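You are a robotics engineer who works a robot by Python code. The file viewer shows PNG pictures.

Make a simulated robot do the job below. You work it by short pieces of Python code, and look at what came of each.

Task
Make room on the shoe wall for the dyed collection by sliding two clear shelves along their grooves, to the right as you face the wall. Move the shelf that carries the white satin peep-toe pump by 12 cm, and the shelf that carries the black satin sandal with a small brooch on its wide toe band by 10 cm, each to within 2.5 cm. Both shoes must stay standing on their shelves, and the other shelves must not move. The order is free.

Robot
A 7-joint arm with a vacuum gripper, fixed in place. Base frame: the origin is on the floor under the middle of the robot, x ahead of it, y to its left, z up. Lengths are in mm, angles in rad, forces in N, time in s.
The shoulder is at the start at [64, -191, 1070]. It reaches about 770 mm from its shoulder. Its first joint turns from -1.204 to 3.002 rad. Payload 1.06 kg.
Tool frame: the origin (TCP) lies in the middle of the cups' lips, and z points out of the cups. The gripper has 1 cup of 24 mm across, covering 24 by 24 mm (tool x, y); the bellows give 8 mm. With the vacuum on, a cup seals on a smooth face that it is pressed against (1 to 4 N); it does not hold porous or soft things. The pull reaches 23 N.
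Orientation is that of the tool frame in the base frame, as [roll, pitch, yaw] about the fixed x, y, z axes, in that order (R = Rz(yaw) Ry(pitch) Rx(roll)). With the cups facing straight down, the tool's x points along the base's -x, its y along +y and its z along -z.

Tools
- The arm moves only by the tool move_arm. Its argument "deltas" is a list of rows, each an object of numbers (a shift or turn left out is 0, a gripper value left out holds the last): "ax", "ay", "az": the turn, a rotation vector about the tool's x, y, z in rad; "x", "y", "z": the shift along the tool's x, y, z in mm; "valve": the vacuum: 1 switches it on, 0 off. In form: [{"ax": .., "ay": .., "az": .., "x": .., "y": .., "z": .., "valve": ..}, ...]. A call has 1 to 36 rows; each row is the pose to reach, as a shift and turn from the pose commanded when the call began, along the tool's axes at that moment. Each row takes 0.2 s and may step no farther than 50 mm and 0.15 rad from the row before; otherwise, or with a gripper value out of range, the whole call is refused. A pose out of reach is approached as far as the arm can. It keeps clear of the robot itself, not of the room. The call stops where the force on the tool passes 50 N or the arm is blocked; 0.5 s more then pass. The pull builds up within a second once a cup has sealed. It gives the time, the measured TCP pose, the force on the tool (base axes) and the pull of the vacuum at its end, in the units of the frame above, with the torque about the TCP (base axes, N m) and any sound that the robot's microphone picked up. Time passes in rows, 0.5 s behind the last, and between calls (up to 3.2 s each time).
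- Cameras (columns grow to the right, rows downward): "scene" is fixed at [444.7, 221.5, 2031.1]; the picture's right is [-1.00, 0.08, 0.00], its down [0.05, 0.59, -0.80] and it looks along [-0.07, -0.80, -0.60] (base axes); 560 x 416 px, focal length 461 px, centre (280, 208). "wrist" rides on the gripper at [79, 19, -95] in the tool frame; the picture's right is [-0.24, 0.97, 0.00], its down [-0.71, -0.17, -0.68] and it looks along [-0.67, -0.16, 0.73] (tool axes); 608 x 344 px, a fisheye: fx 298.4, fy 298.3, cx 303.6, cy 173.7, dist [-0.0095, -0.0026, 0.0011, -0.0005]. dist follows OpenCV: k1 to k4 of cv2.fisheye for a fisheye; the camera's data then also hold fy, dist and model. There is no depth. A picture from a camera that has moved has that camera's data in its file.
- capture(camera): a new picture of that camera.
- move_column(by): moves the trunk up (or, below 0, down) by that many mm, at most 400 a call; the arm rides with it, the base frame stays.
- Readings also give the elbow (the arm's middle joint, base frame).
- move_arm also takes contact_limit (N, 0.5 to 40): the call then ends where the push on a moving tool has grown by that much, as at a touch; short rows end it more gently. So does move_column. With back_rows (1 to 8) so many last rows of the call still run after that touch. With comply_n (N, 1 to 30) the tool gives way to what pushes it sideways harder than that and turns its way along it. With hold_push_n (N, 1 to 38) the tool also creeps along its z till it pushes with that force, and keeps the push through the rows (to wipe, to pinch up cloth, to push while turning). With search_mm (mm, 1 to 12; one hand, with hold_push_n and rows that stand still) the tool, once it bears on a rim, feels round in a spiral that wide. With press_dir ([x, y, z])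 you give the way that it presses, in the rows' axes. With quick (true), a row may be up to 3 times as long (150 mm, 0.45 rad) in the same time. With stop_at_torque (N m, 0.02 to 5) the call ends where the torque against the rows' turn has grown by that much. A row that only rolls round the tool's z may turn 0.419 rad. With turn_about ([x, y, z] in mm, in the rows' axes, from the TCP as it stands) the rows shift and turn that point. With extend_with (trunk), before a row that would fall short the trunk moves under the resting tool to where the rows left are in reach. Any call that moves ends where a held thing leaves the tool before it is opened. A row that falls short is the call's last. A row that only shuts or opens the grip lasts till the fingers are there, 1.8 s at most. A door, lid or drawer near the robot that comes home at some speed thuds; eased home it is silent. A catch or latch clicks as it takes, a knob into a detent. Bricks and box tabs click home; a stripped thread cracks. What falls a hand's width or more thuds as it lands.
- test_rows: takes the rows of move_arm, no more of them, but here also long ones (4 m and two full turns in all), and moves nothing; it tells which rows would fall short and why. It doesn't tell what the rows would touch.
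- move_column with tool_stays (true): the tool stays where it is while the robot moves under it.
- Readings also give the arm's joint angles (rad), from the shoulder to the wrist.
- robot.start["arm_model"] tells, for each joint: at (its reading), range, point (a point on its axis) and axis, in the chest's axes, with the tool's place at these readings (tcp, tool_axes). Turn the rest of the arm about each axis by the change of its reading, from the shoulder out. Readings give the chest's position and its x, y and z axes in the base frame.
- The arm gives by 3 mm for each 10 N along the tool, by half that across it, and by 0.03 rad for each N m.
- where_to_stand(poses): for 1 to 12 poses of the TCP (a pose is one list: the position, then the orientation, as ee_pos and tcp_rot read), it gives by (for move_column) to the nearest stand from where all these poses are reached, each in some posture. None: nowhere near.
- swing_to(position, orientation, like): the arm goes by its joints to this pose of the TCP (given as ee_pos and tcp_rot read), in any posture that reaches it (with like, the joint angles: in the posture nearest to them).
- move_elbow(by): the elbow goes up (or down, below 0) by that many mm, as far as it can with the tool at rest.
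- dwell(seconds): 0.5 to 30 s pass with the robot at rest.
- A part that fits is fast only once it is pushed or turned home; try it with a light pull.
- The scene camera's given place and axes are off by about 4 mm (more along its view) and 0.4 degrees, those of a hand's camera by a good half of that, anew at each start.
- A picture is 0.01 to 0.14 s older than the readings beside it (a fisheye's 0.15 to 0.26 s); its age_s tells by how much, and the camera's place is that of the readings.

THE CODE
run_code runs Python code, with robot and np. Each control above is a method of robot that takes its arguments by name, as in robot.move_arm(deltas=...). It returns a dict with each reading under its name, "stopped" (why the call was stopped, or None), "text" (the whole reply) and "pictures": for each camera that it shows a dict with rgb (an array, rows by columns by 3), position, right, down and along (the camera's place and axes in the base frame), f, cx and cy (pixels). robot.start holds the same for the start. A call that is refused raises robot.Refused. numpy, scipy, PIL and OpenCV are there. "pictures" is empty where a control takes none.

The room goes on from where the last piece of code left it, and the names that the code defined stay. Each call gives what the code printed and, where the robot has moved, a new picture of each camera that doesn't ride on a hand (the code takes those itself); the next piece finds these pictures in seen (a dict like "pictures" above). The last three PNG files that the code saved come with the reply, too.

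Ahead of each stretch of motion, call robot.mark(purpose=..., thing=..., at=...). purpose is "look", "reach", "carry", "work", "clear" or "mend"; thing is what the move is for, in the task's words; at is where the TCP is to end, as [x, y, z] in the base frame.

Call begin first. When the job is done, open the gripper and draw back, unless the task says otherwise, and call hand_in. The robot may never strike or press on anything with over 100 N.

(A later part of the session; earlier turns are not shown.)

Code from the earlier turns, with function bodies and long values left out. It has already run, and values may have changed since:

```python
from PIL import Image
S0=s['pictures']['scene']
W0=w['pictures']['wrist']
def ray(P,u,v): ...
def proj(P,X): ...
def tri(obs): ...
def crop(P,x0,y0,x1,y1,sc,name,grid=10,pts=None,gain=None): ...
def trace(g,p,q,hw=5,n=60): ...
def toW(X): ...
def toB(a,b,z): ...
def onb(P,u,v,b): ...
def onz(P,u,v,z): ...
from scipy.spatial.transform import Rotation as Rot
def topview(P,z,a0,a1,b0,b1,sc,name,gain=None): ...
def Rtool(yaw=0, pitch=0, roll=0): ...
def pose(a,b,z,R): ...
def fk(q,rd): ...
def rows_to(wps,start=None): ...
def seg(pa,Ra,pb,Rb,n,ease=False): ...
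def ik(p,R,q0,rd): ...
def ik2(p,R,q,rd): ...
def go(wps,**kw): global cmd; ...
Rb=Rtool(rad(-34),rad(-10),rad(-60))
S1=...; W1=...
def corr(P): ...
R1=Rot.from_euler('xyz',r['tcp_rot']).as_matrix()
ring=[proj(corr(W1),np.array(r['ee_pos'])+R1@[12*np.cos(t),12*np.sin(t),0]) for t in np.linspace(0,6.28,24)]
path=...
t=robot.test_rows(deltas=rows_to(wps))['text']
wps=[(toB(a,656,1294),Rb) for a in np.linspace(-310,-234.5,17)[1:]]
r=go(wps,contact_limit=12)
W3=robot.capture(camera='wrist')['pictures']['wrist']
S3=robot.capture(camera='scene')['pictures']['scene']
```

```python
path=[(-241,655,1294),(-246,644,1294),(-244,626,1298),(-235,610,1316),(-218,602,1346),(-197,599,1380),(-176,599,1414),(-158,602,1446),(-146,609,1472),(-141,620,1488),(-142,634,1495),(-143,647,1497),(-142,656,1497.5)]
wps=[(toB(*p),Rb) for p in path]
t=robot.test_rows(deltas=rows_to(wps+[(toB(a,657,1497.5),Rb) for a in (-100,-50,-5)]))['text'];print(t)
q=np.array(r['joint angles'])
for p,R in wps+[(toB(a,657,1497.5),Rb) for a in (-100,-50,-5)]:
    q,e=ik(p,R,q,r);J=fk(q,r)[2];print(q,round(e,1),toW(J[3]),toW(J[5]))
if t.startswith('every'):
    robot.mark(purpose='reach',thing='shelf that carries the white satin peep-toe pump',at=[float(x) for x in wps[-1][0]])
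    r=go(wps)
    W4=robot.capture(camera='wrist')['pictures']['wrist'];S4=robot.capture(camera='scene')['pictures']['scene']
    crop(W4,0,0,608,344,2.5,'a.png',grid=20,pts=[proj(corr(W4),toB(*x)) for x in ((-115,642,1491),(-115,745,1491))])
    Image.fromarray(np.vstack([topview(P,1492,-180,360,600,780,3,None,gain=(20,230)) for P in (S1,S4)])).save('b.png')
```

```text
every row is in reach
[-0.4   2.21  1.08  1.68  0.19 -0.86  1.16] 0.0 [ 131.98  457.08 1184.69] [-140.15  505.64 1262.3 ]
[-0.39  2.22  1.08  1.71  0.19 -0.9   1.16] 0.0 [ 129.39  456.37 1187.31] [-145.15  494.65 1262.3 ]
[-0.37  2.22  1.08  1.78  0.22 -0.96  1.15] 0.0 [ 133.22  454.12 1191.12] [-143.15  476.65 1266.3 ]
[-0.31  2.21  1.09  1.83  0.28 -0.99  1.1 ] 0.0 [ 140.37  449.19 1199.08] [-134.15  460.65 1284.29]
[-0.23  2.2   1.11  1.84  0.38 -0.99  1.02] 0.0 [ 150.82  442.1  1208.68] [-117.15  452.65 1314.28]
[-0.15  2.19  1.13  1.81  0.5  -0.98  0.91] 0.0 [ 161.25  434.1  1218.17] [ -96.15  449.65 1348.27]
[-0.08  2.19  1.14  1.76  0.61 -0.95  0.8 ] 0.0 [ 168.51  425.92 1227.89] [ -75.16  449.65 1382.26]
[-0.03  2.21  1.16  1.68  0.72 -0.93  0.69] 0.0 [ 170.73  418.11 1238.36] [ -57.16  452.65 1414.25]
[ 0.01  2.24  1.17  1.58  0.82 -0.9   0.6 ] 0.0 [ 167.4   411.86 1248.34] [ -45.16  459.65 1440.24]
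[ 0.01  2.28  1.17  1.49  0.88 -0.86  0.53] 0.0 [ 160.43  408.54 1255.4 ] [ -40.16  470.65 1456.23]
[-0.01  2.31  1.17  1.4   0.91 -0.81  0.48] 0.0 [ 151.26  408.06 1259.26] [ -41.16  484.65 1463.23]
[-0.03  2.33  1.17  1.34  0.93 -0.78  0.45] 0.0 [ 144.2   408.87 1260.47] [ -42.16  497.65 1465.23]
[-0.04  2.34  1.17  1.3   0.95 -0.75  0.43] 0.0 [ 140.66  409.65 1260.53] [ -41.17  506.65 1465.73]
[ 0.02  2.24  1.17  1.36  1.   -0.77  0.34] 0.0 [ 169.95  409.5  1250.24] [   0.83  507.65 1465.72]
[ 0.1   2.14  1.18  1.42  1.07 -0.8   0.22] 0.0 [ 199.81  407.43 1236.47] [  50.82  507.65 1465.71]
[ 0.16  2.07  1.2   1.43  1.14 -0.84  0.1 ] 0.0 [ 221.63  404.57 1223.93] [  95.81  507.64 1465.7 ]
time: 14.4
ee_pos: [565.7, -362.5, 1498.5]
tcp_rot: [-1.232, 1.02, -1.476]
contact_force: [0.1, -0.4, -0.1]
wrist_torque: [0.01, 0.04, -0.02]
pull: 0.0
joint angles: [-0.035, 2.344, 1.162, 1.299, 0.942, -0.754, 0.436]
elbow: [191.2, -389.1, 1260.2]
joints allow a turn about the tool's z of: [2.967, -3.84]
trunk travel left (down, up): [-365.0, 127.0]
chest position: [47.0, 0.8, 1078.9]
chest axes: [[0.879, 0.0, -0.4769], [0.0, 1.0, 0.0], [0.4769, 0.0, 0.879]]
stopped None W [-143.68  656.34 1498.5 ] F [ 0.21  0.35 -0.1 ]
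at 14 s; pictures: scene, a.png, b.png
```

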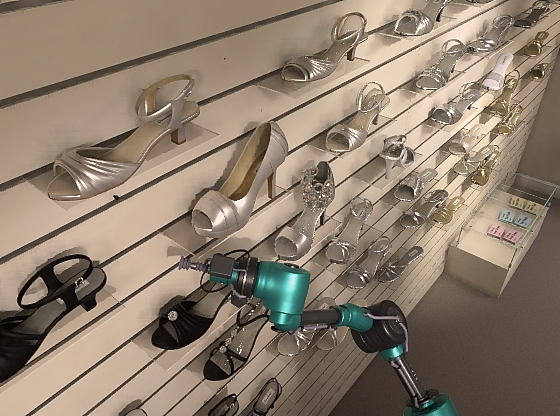

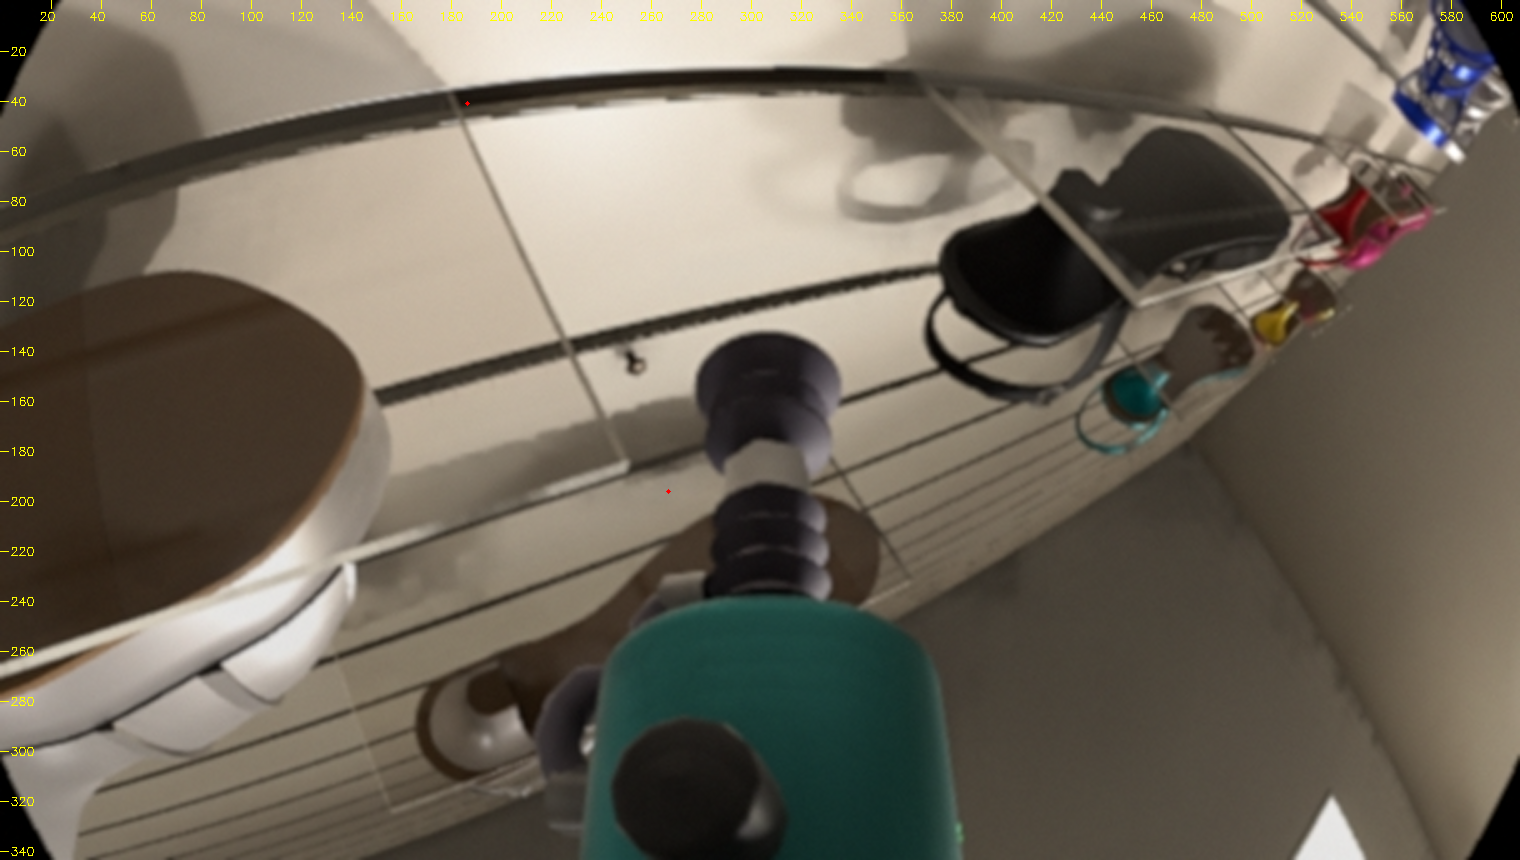

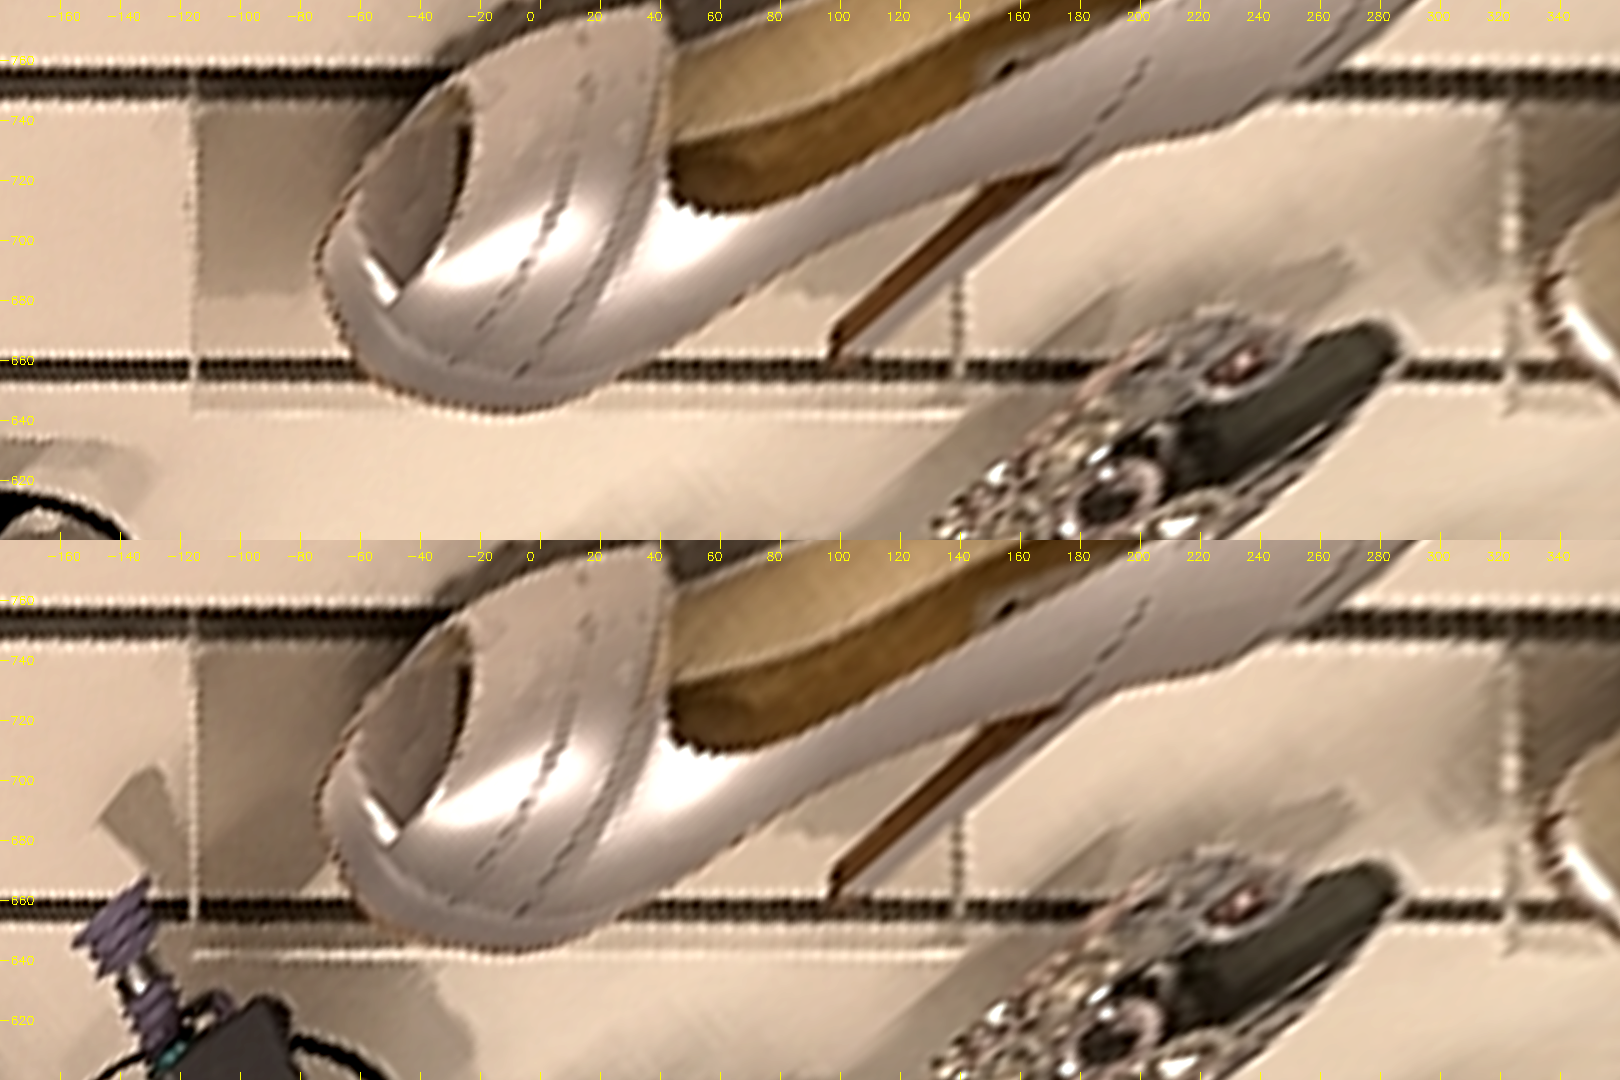

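```python
As=[-137,-132,-128.5,-125.5,-122,-118]+list(np.linspace(-118,-12,23)[1:])+[-8.5,-6]
wps=[(toB(a,657,1496),Rb) for a in As]
robot.mark(purpose='work',thing='shelf that carries the white satin peep-toe pump',at=[float(x) for x in wps[-1][0]])
r=go(wps,contact_limit=14)
W5=robot.capture(camera='wrist')['pictures']['wrist'];S5=robot.capture(camera='scene')['pictures']['scene']
crop(W5,0,0,608,344,2.5,'a.png',grid=20)
Image.fromarray(np.vstack([topview(P,1492,-180,360,600,780,3,None,gain=(20,230)) for P in (S1,S5)])).save('b.png')
```

```text
time: 20.7
ee_pos: [470.5, -459.1, 1494.6]
tcp_rot: [-1.232, 1.018, -1.474]
contact_force: [1.7, 2.0, -0.9]
wrist_torque: [0.03, -0.03, -0.03]
pull: 0.1
joint angles: [0.161, 2.065, 1.194, 1.449, 1.127, -0.834, 0.12]
elbow: [129.9, -444.7, 1222.7]
joints allow a turn about the tool's z of: [2.967, -3.316]
trunk travel left (down, up): [-365.0, 127.0]
chest position: [47.1, 0.6, 1078.5]
chest axes: [[0.8784, -0.0002, -0.478], [0.0, 1.0, -0.0003], [0.478, 0.0003, 0.8784]]
stopped None W [  -8.06  657.33 1494.6 ] F [-2.62 -0.21 -0.9 ]
at 21 s; pictures: scene, a.png, b.png
```

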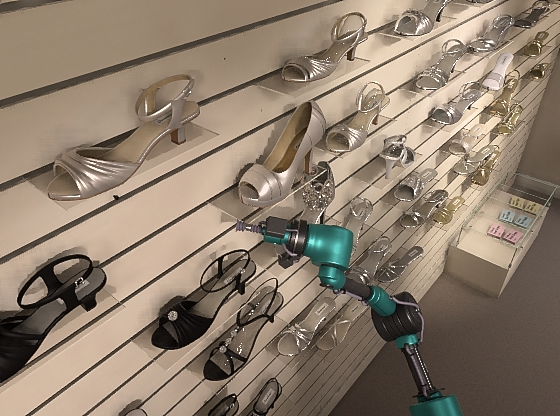

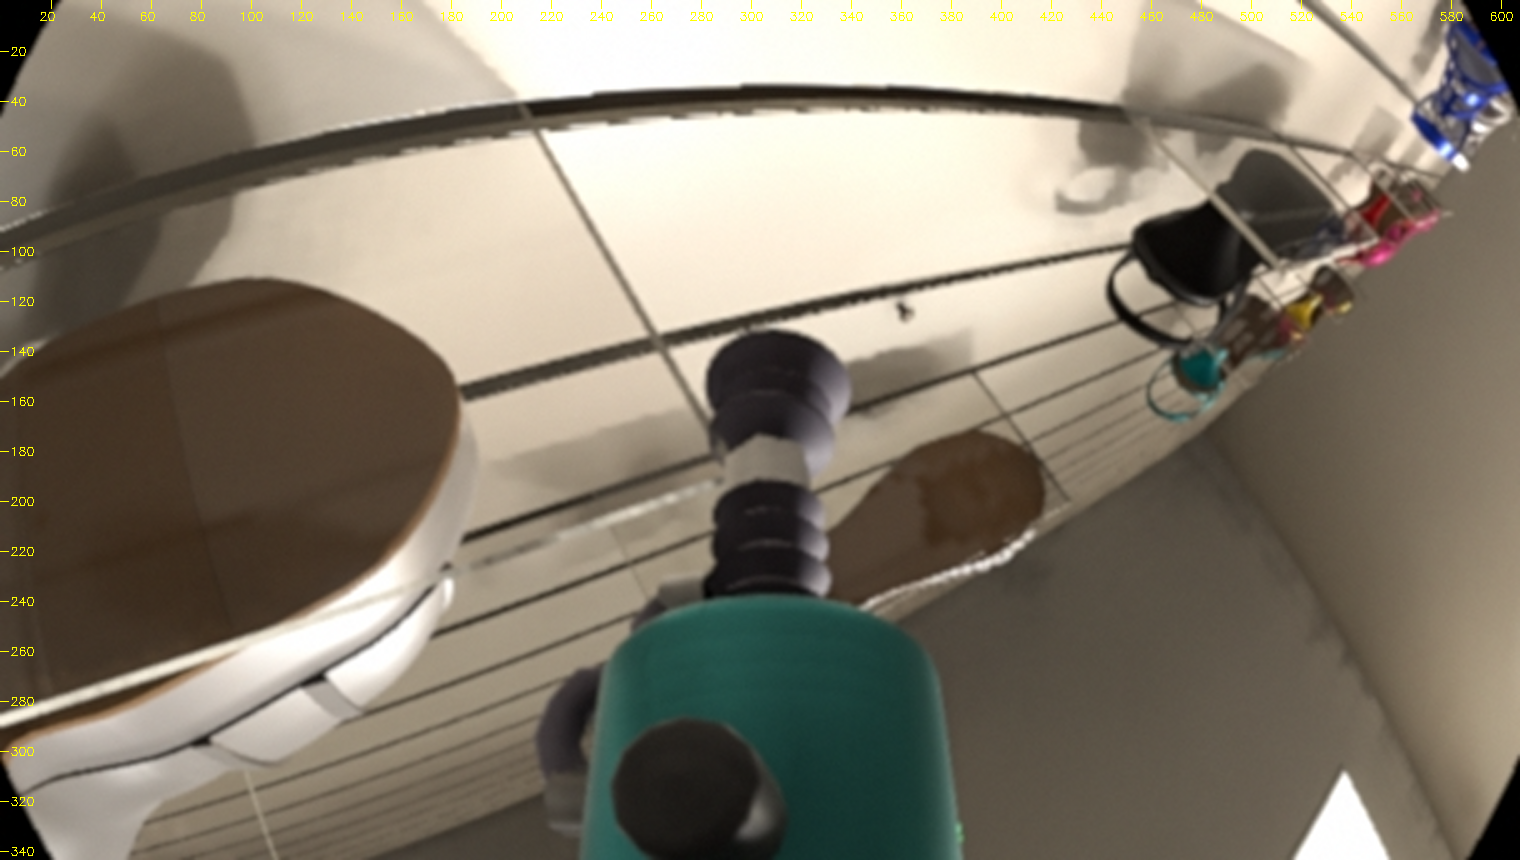

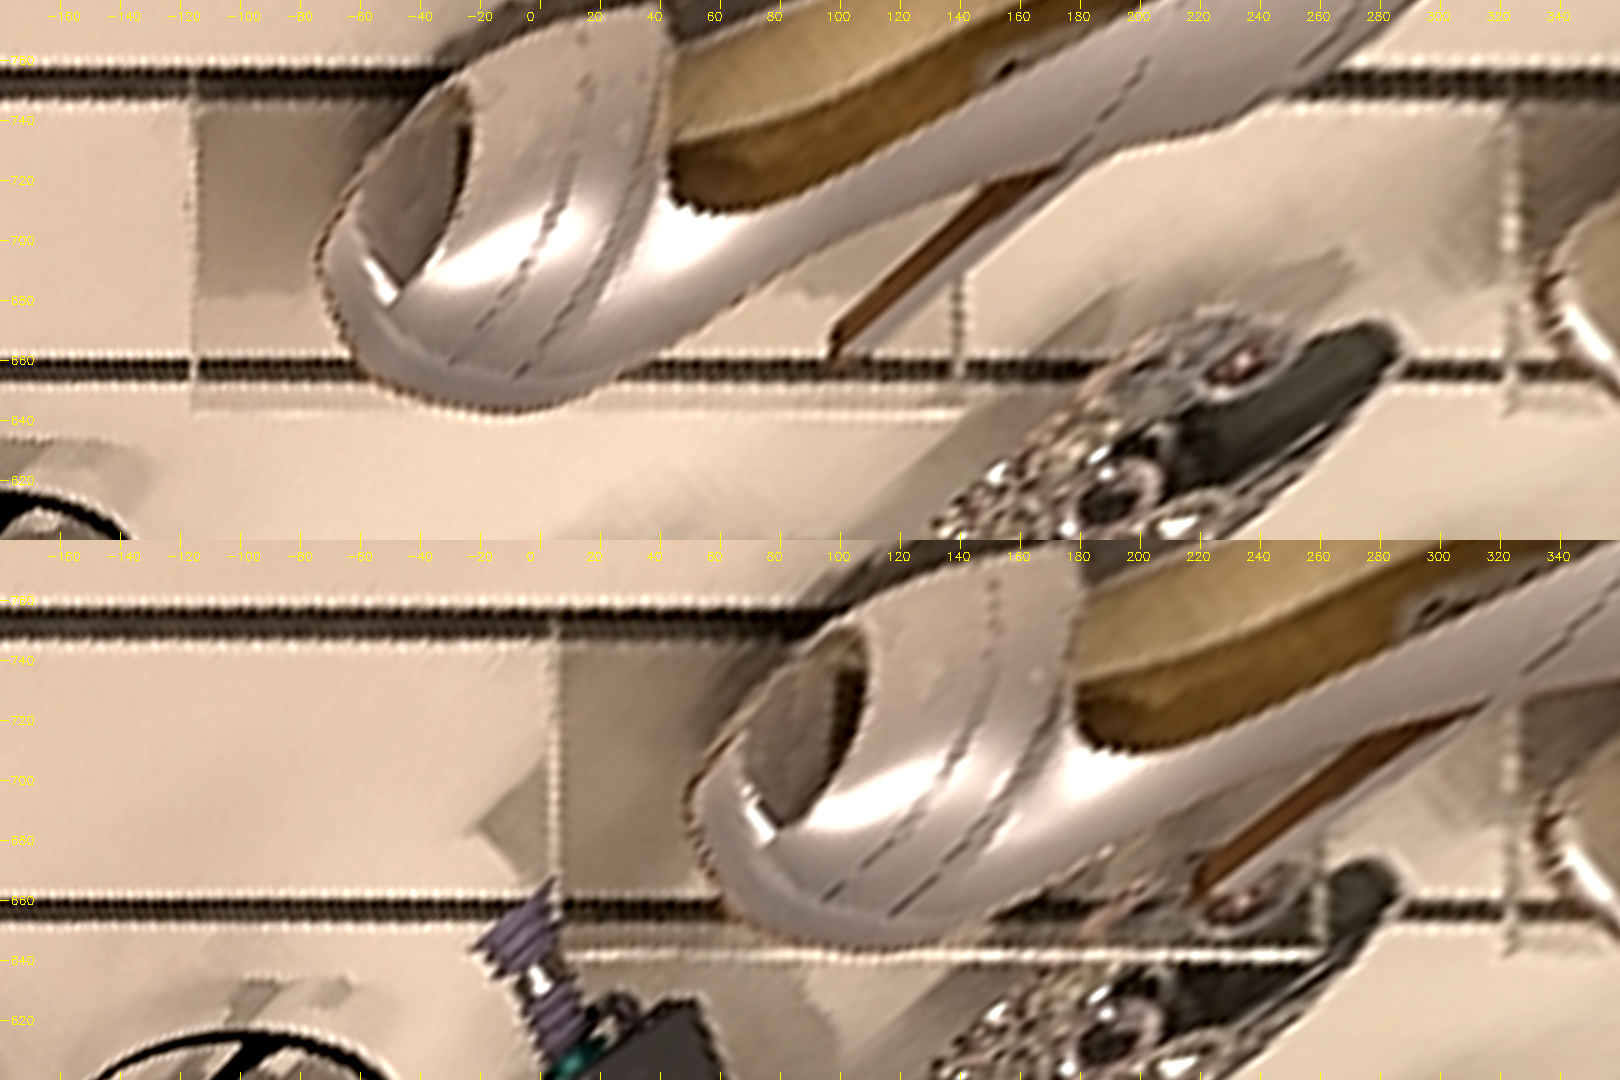

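```python
path=[(-13,656,1496),(-18,645,1496),(-19,625,1494),(-19,595,1488),(-19,563,1480),(-19,538,1473),(-19,525,1470)]
wps=[(toB(*p),Rb) for p in path]
t=robot.test_rows(deltas=rows_to(wps))['text'];print(t)
if t.startswith('every'):
    robot.mark(purpose='clear',thing='shelf that carries the white satin peep-toe pump',at=[float(x) for x in wps[-1][0]])
    r=go(wps)
    S6=robot.capture(camera='scene')['pictures']['scene']
    d=np.clip(np.abs(S6['rgb'].astype(int)-S1['rgb'].astype(int))*3,0,255).astype(np.uint8)
    Image.fromarray(np.hstack([S6['rgb'],d])).resize((1960,728),Image.LANCZOS).save('a.png')
    Image.fromarray(np.vstack([topview(P,1492,-180,360,620,770,2.5,None,gain=(20,230)) for P in (S0,S6)]+[topview(P,1288,-380,160,620,770,2.5,None,gain=(20,230)) for P in (S0,S6)])).save('b.png')
```

```text
every row is in reach
time: 22.6
ee_pos: [386.0, -356.8, 1470.9]
tcp_rot: [-1.232, 1.02, -1.474]
contact_force: [0.1, -0.2, -0.4]
wrist_torque: [0.04, 0.01, 0.0]
pull: 0.0
joint angles: [0.337, 1.97, 1.206, 1.955, 1.018, -1.173, 0.433]
elbow: [100.3, -459.4, 1208.1]
joints allow a turn about the tool's z of: [2.618, -3.491]
trunk travel left (down, up): [-365.0, 127.0]
chest position: [46.8, 0.3, 1078.6]
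chest axes: [[0.8785, 0.0, -0.4778], [0.0, 1.0, 0.0], [0.4778, 0.0, 0.8785]]
stopped None W [ -20.65  525.24 1470.9 ] F [ 0.07  0.21 -0.4 ]
at 23 s; pictures: scene, a.png, b.png
```

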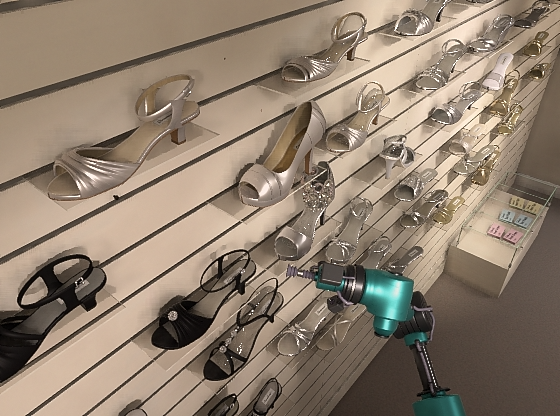

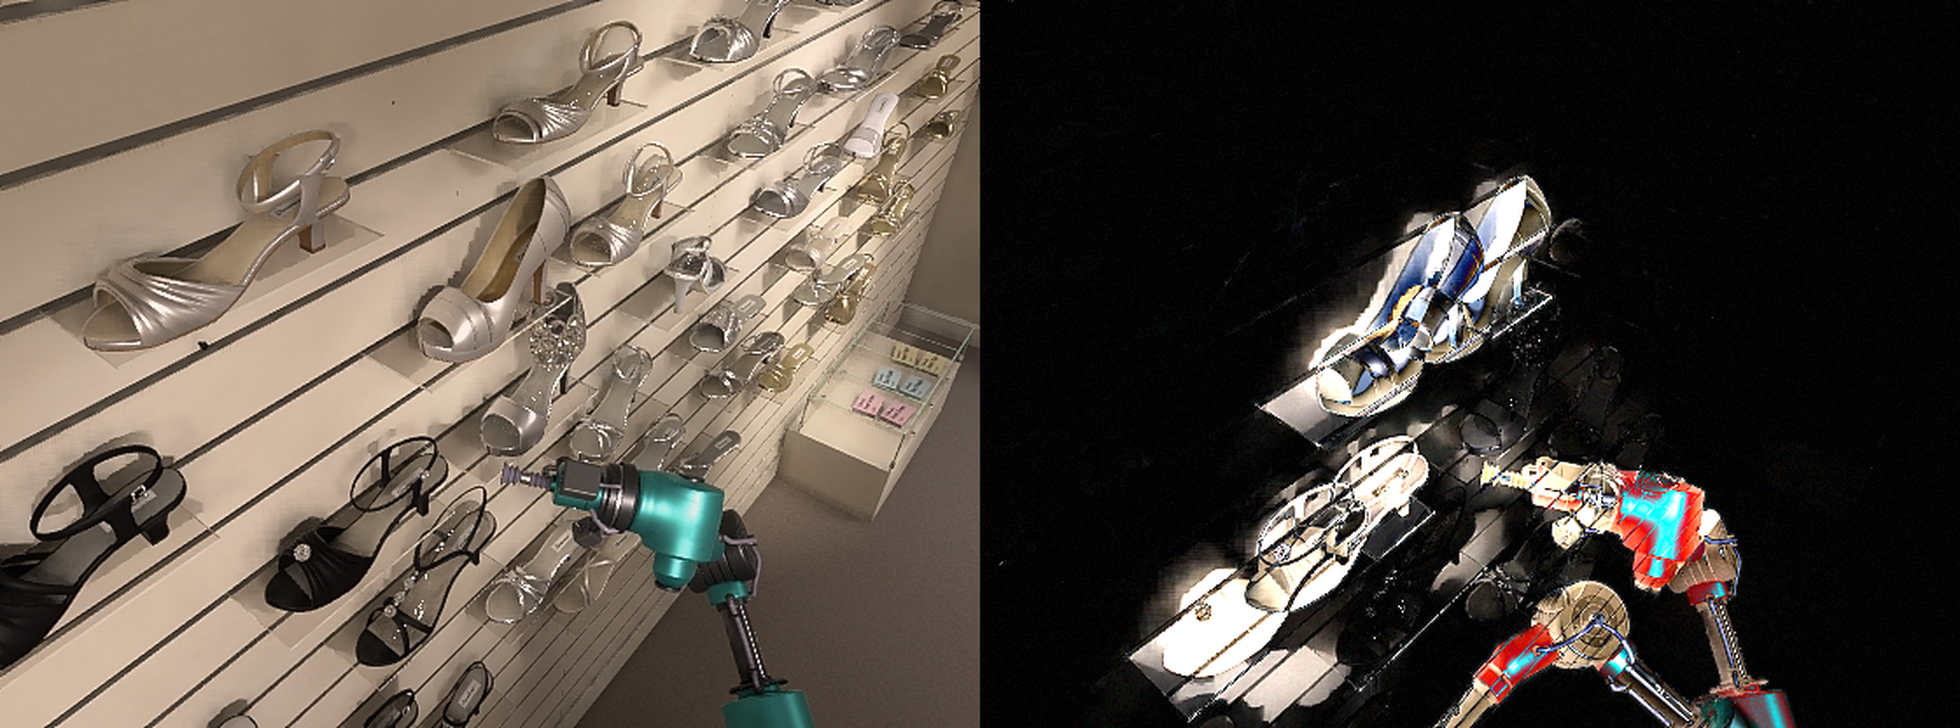

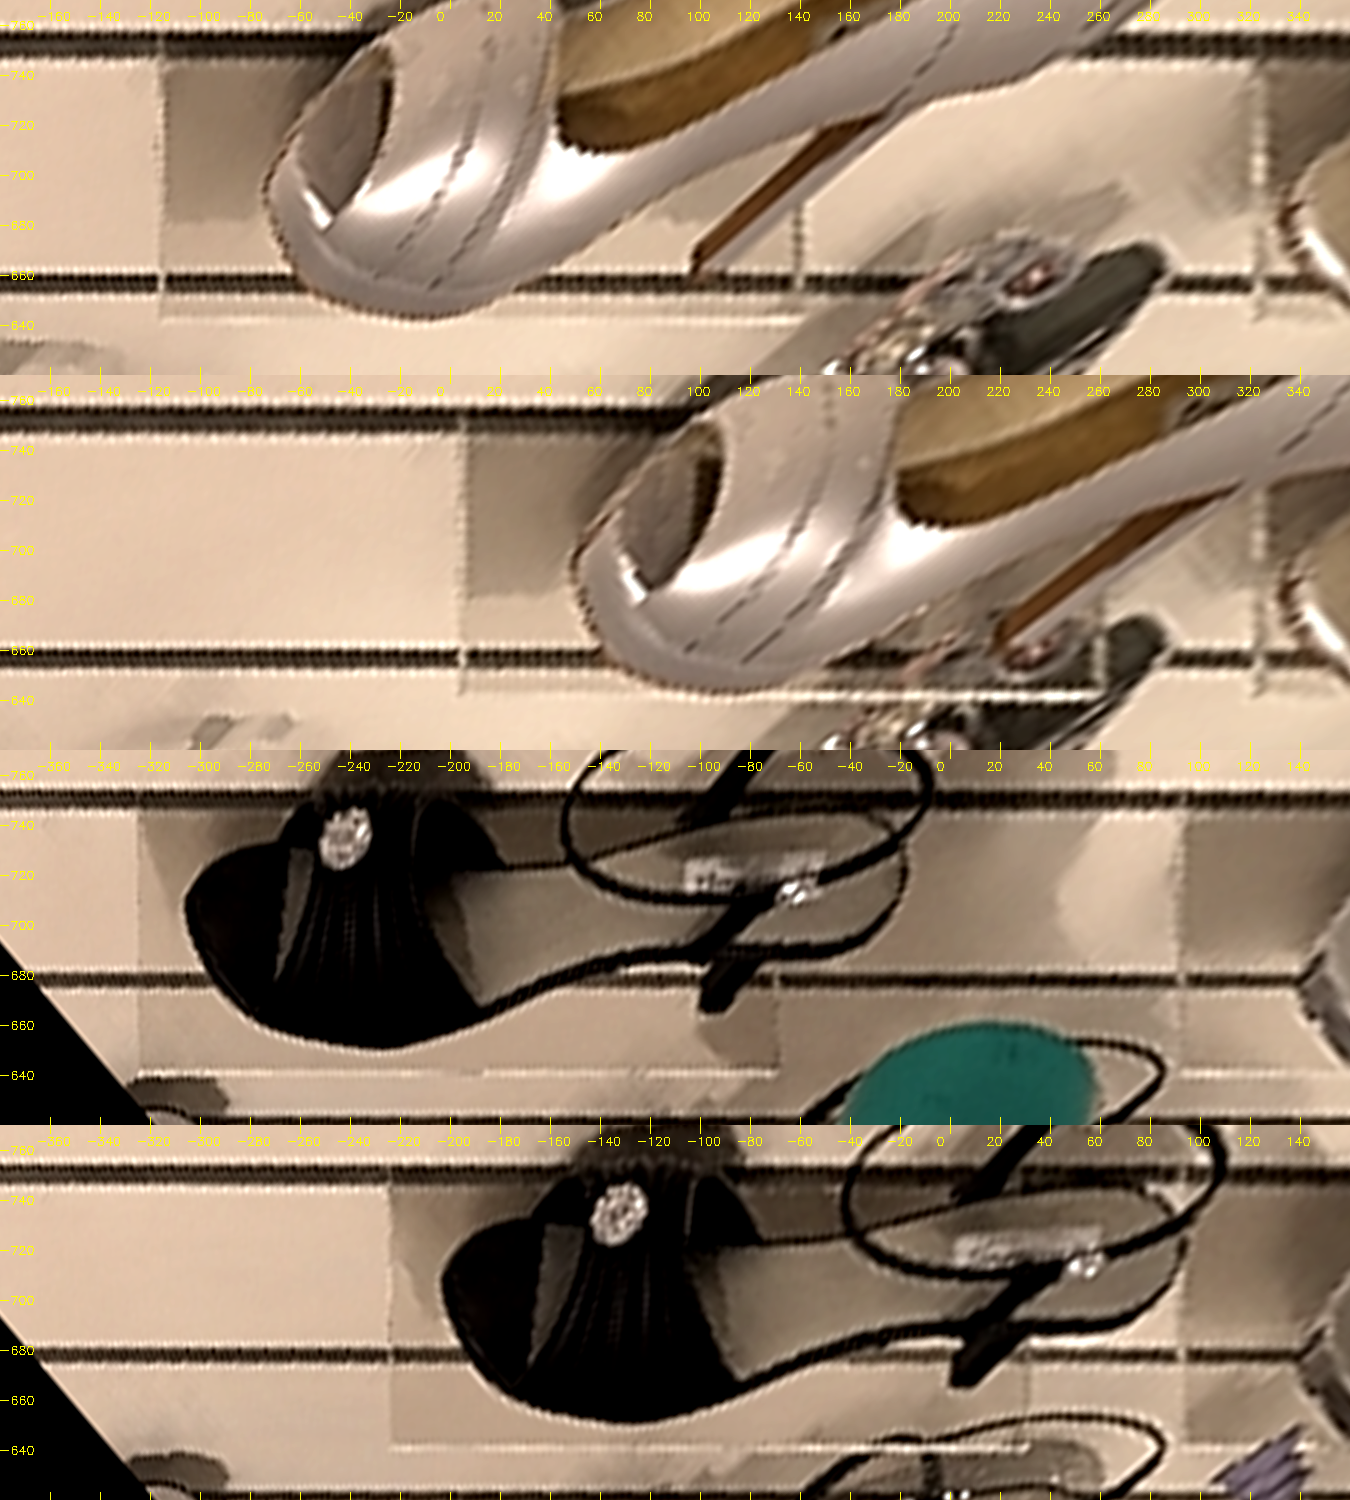

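Request:
hand_in()

```text
Handed in.
```

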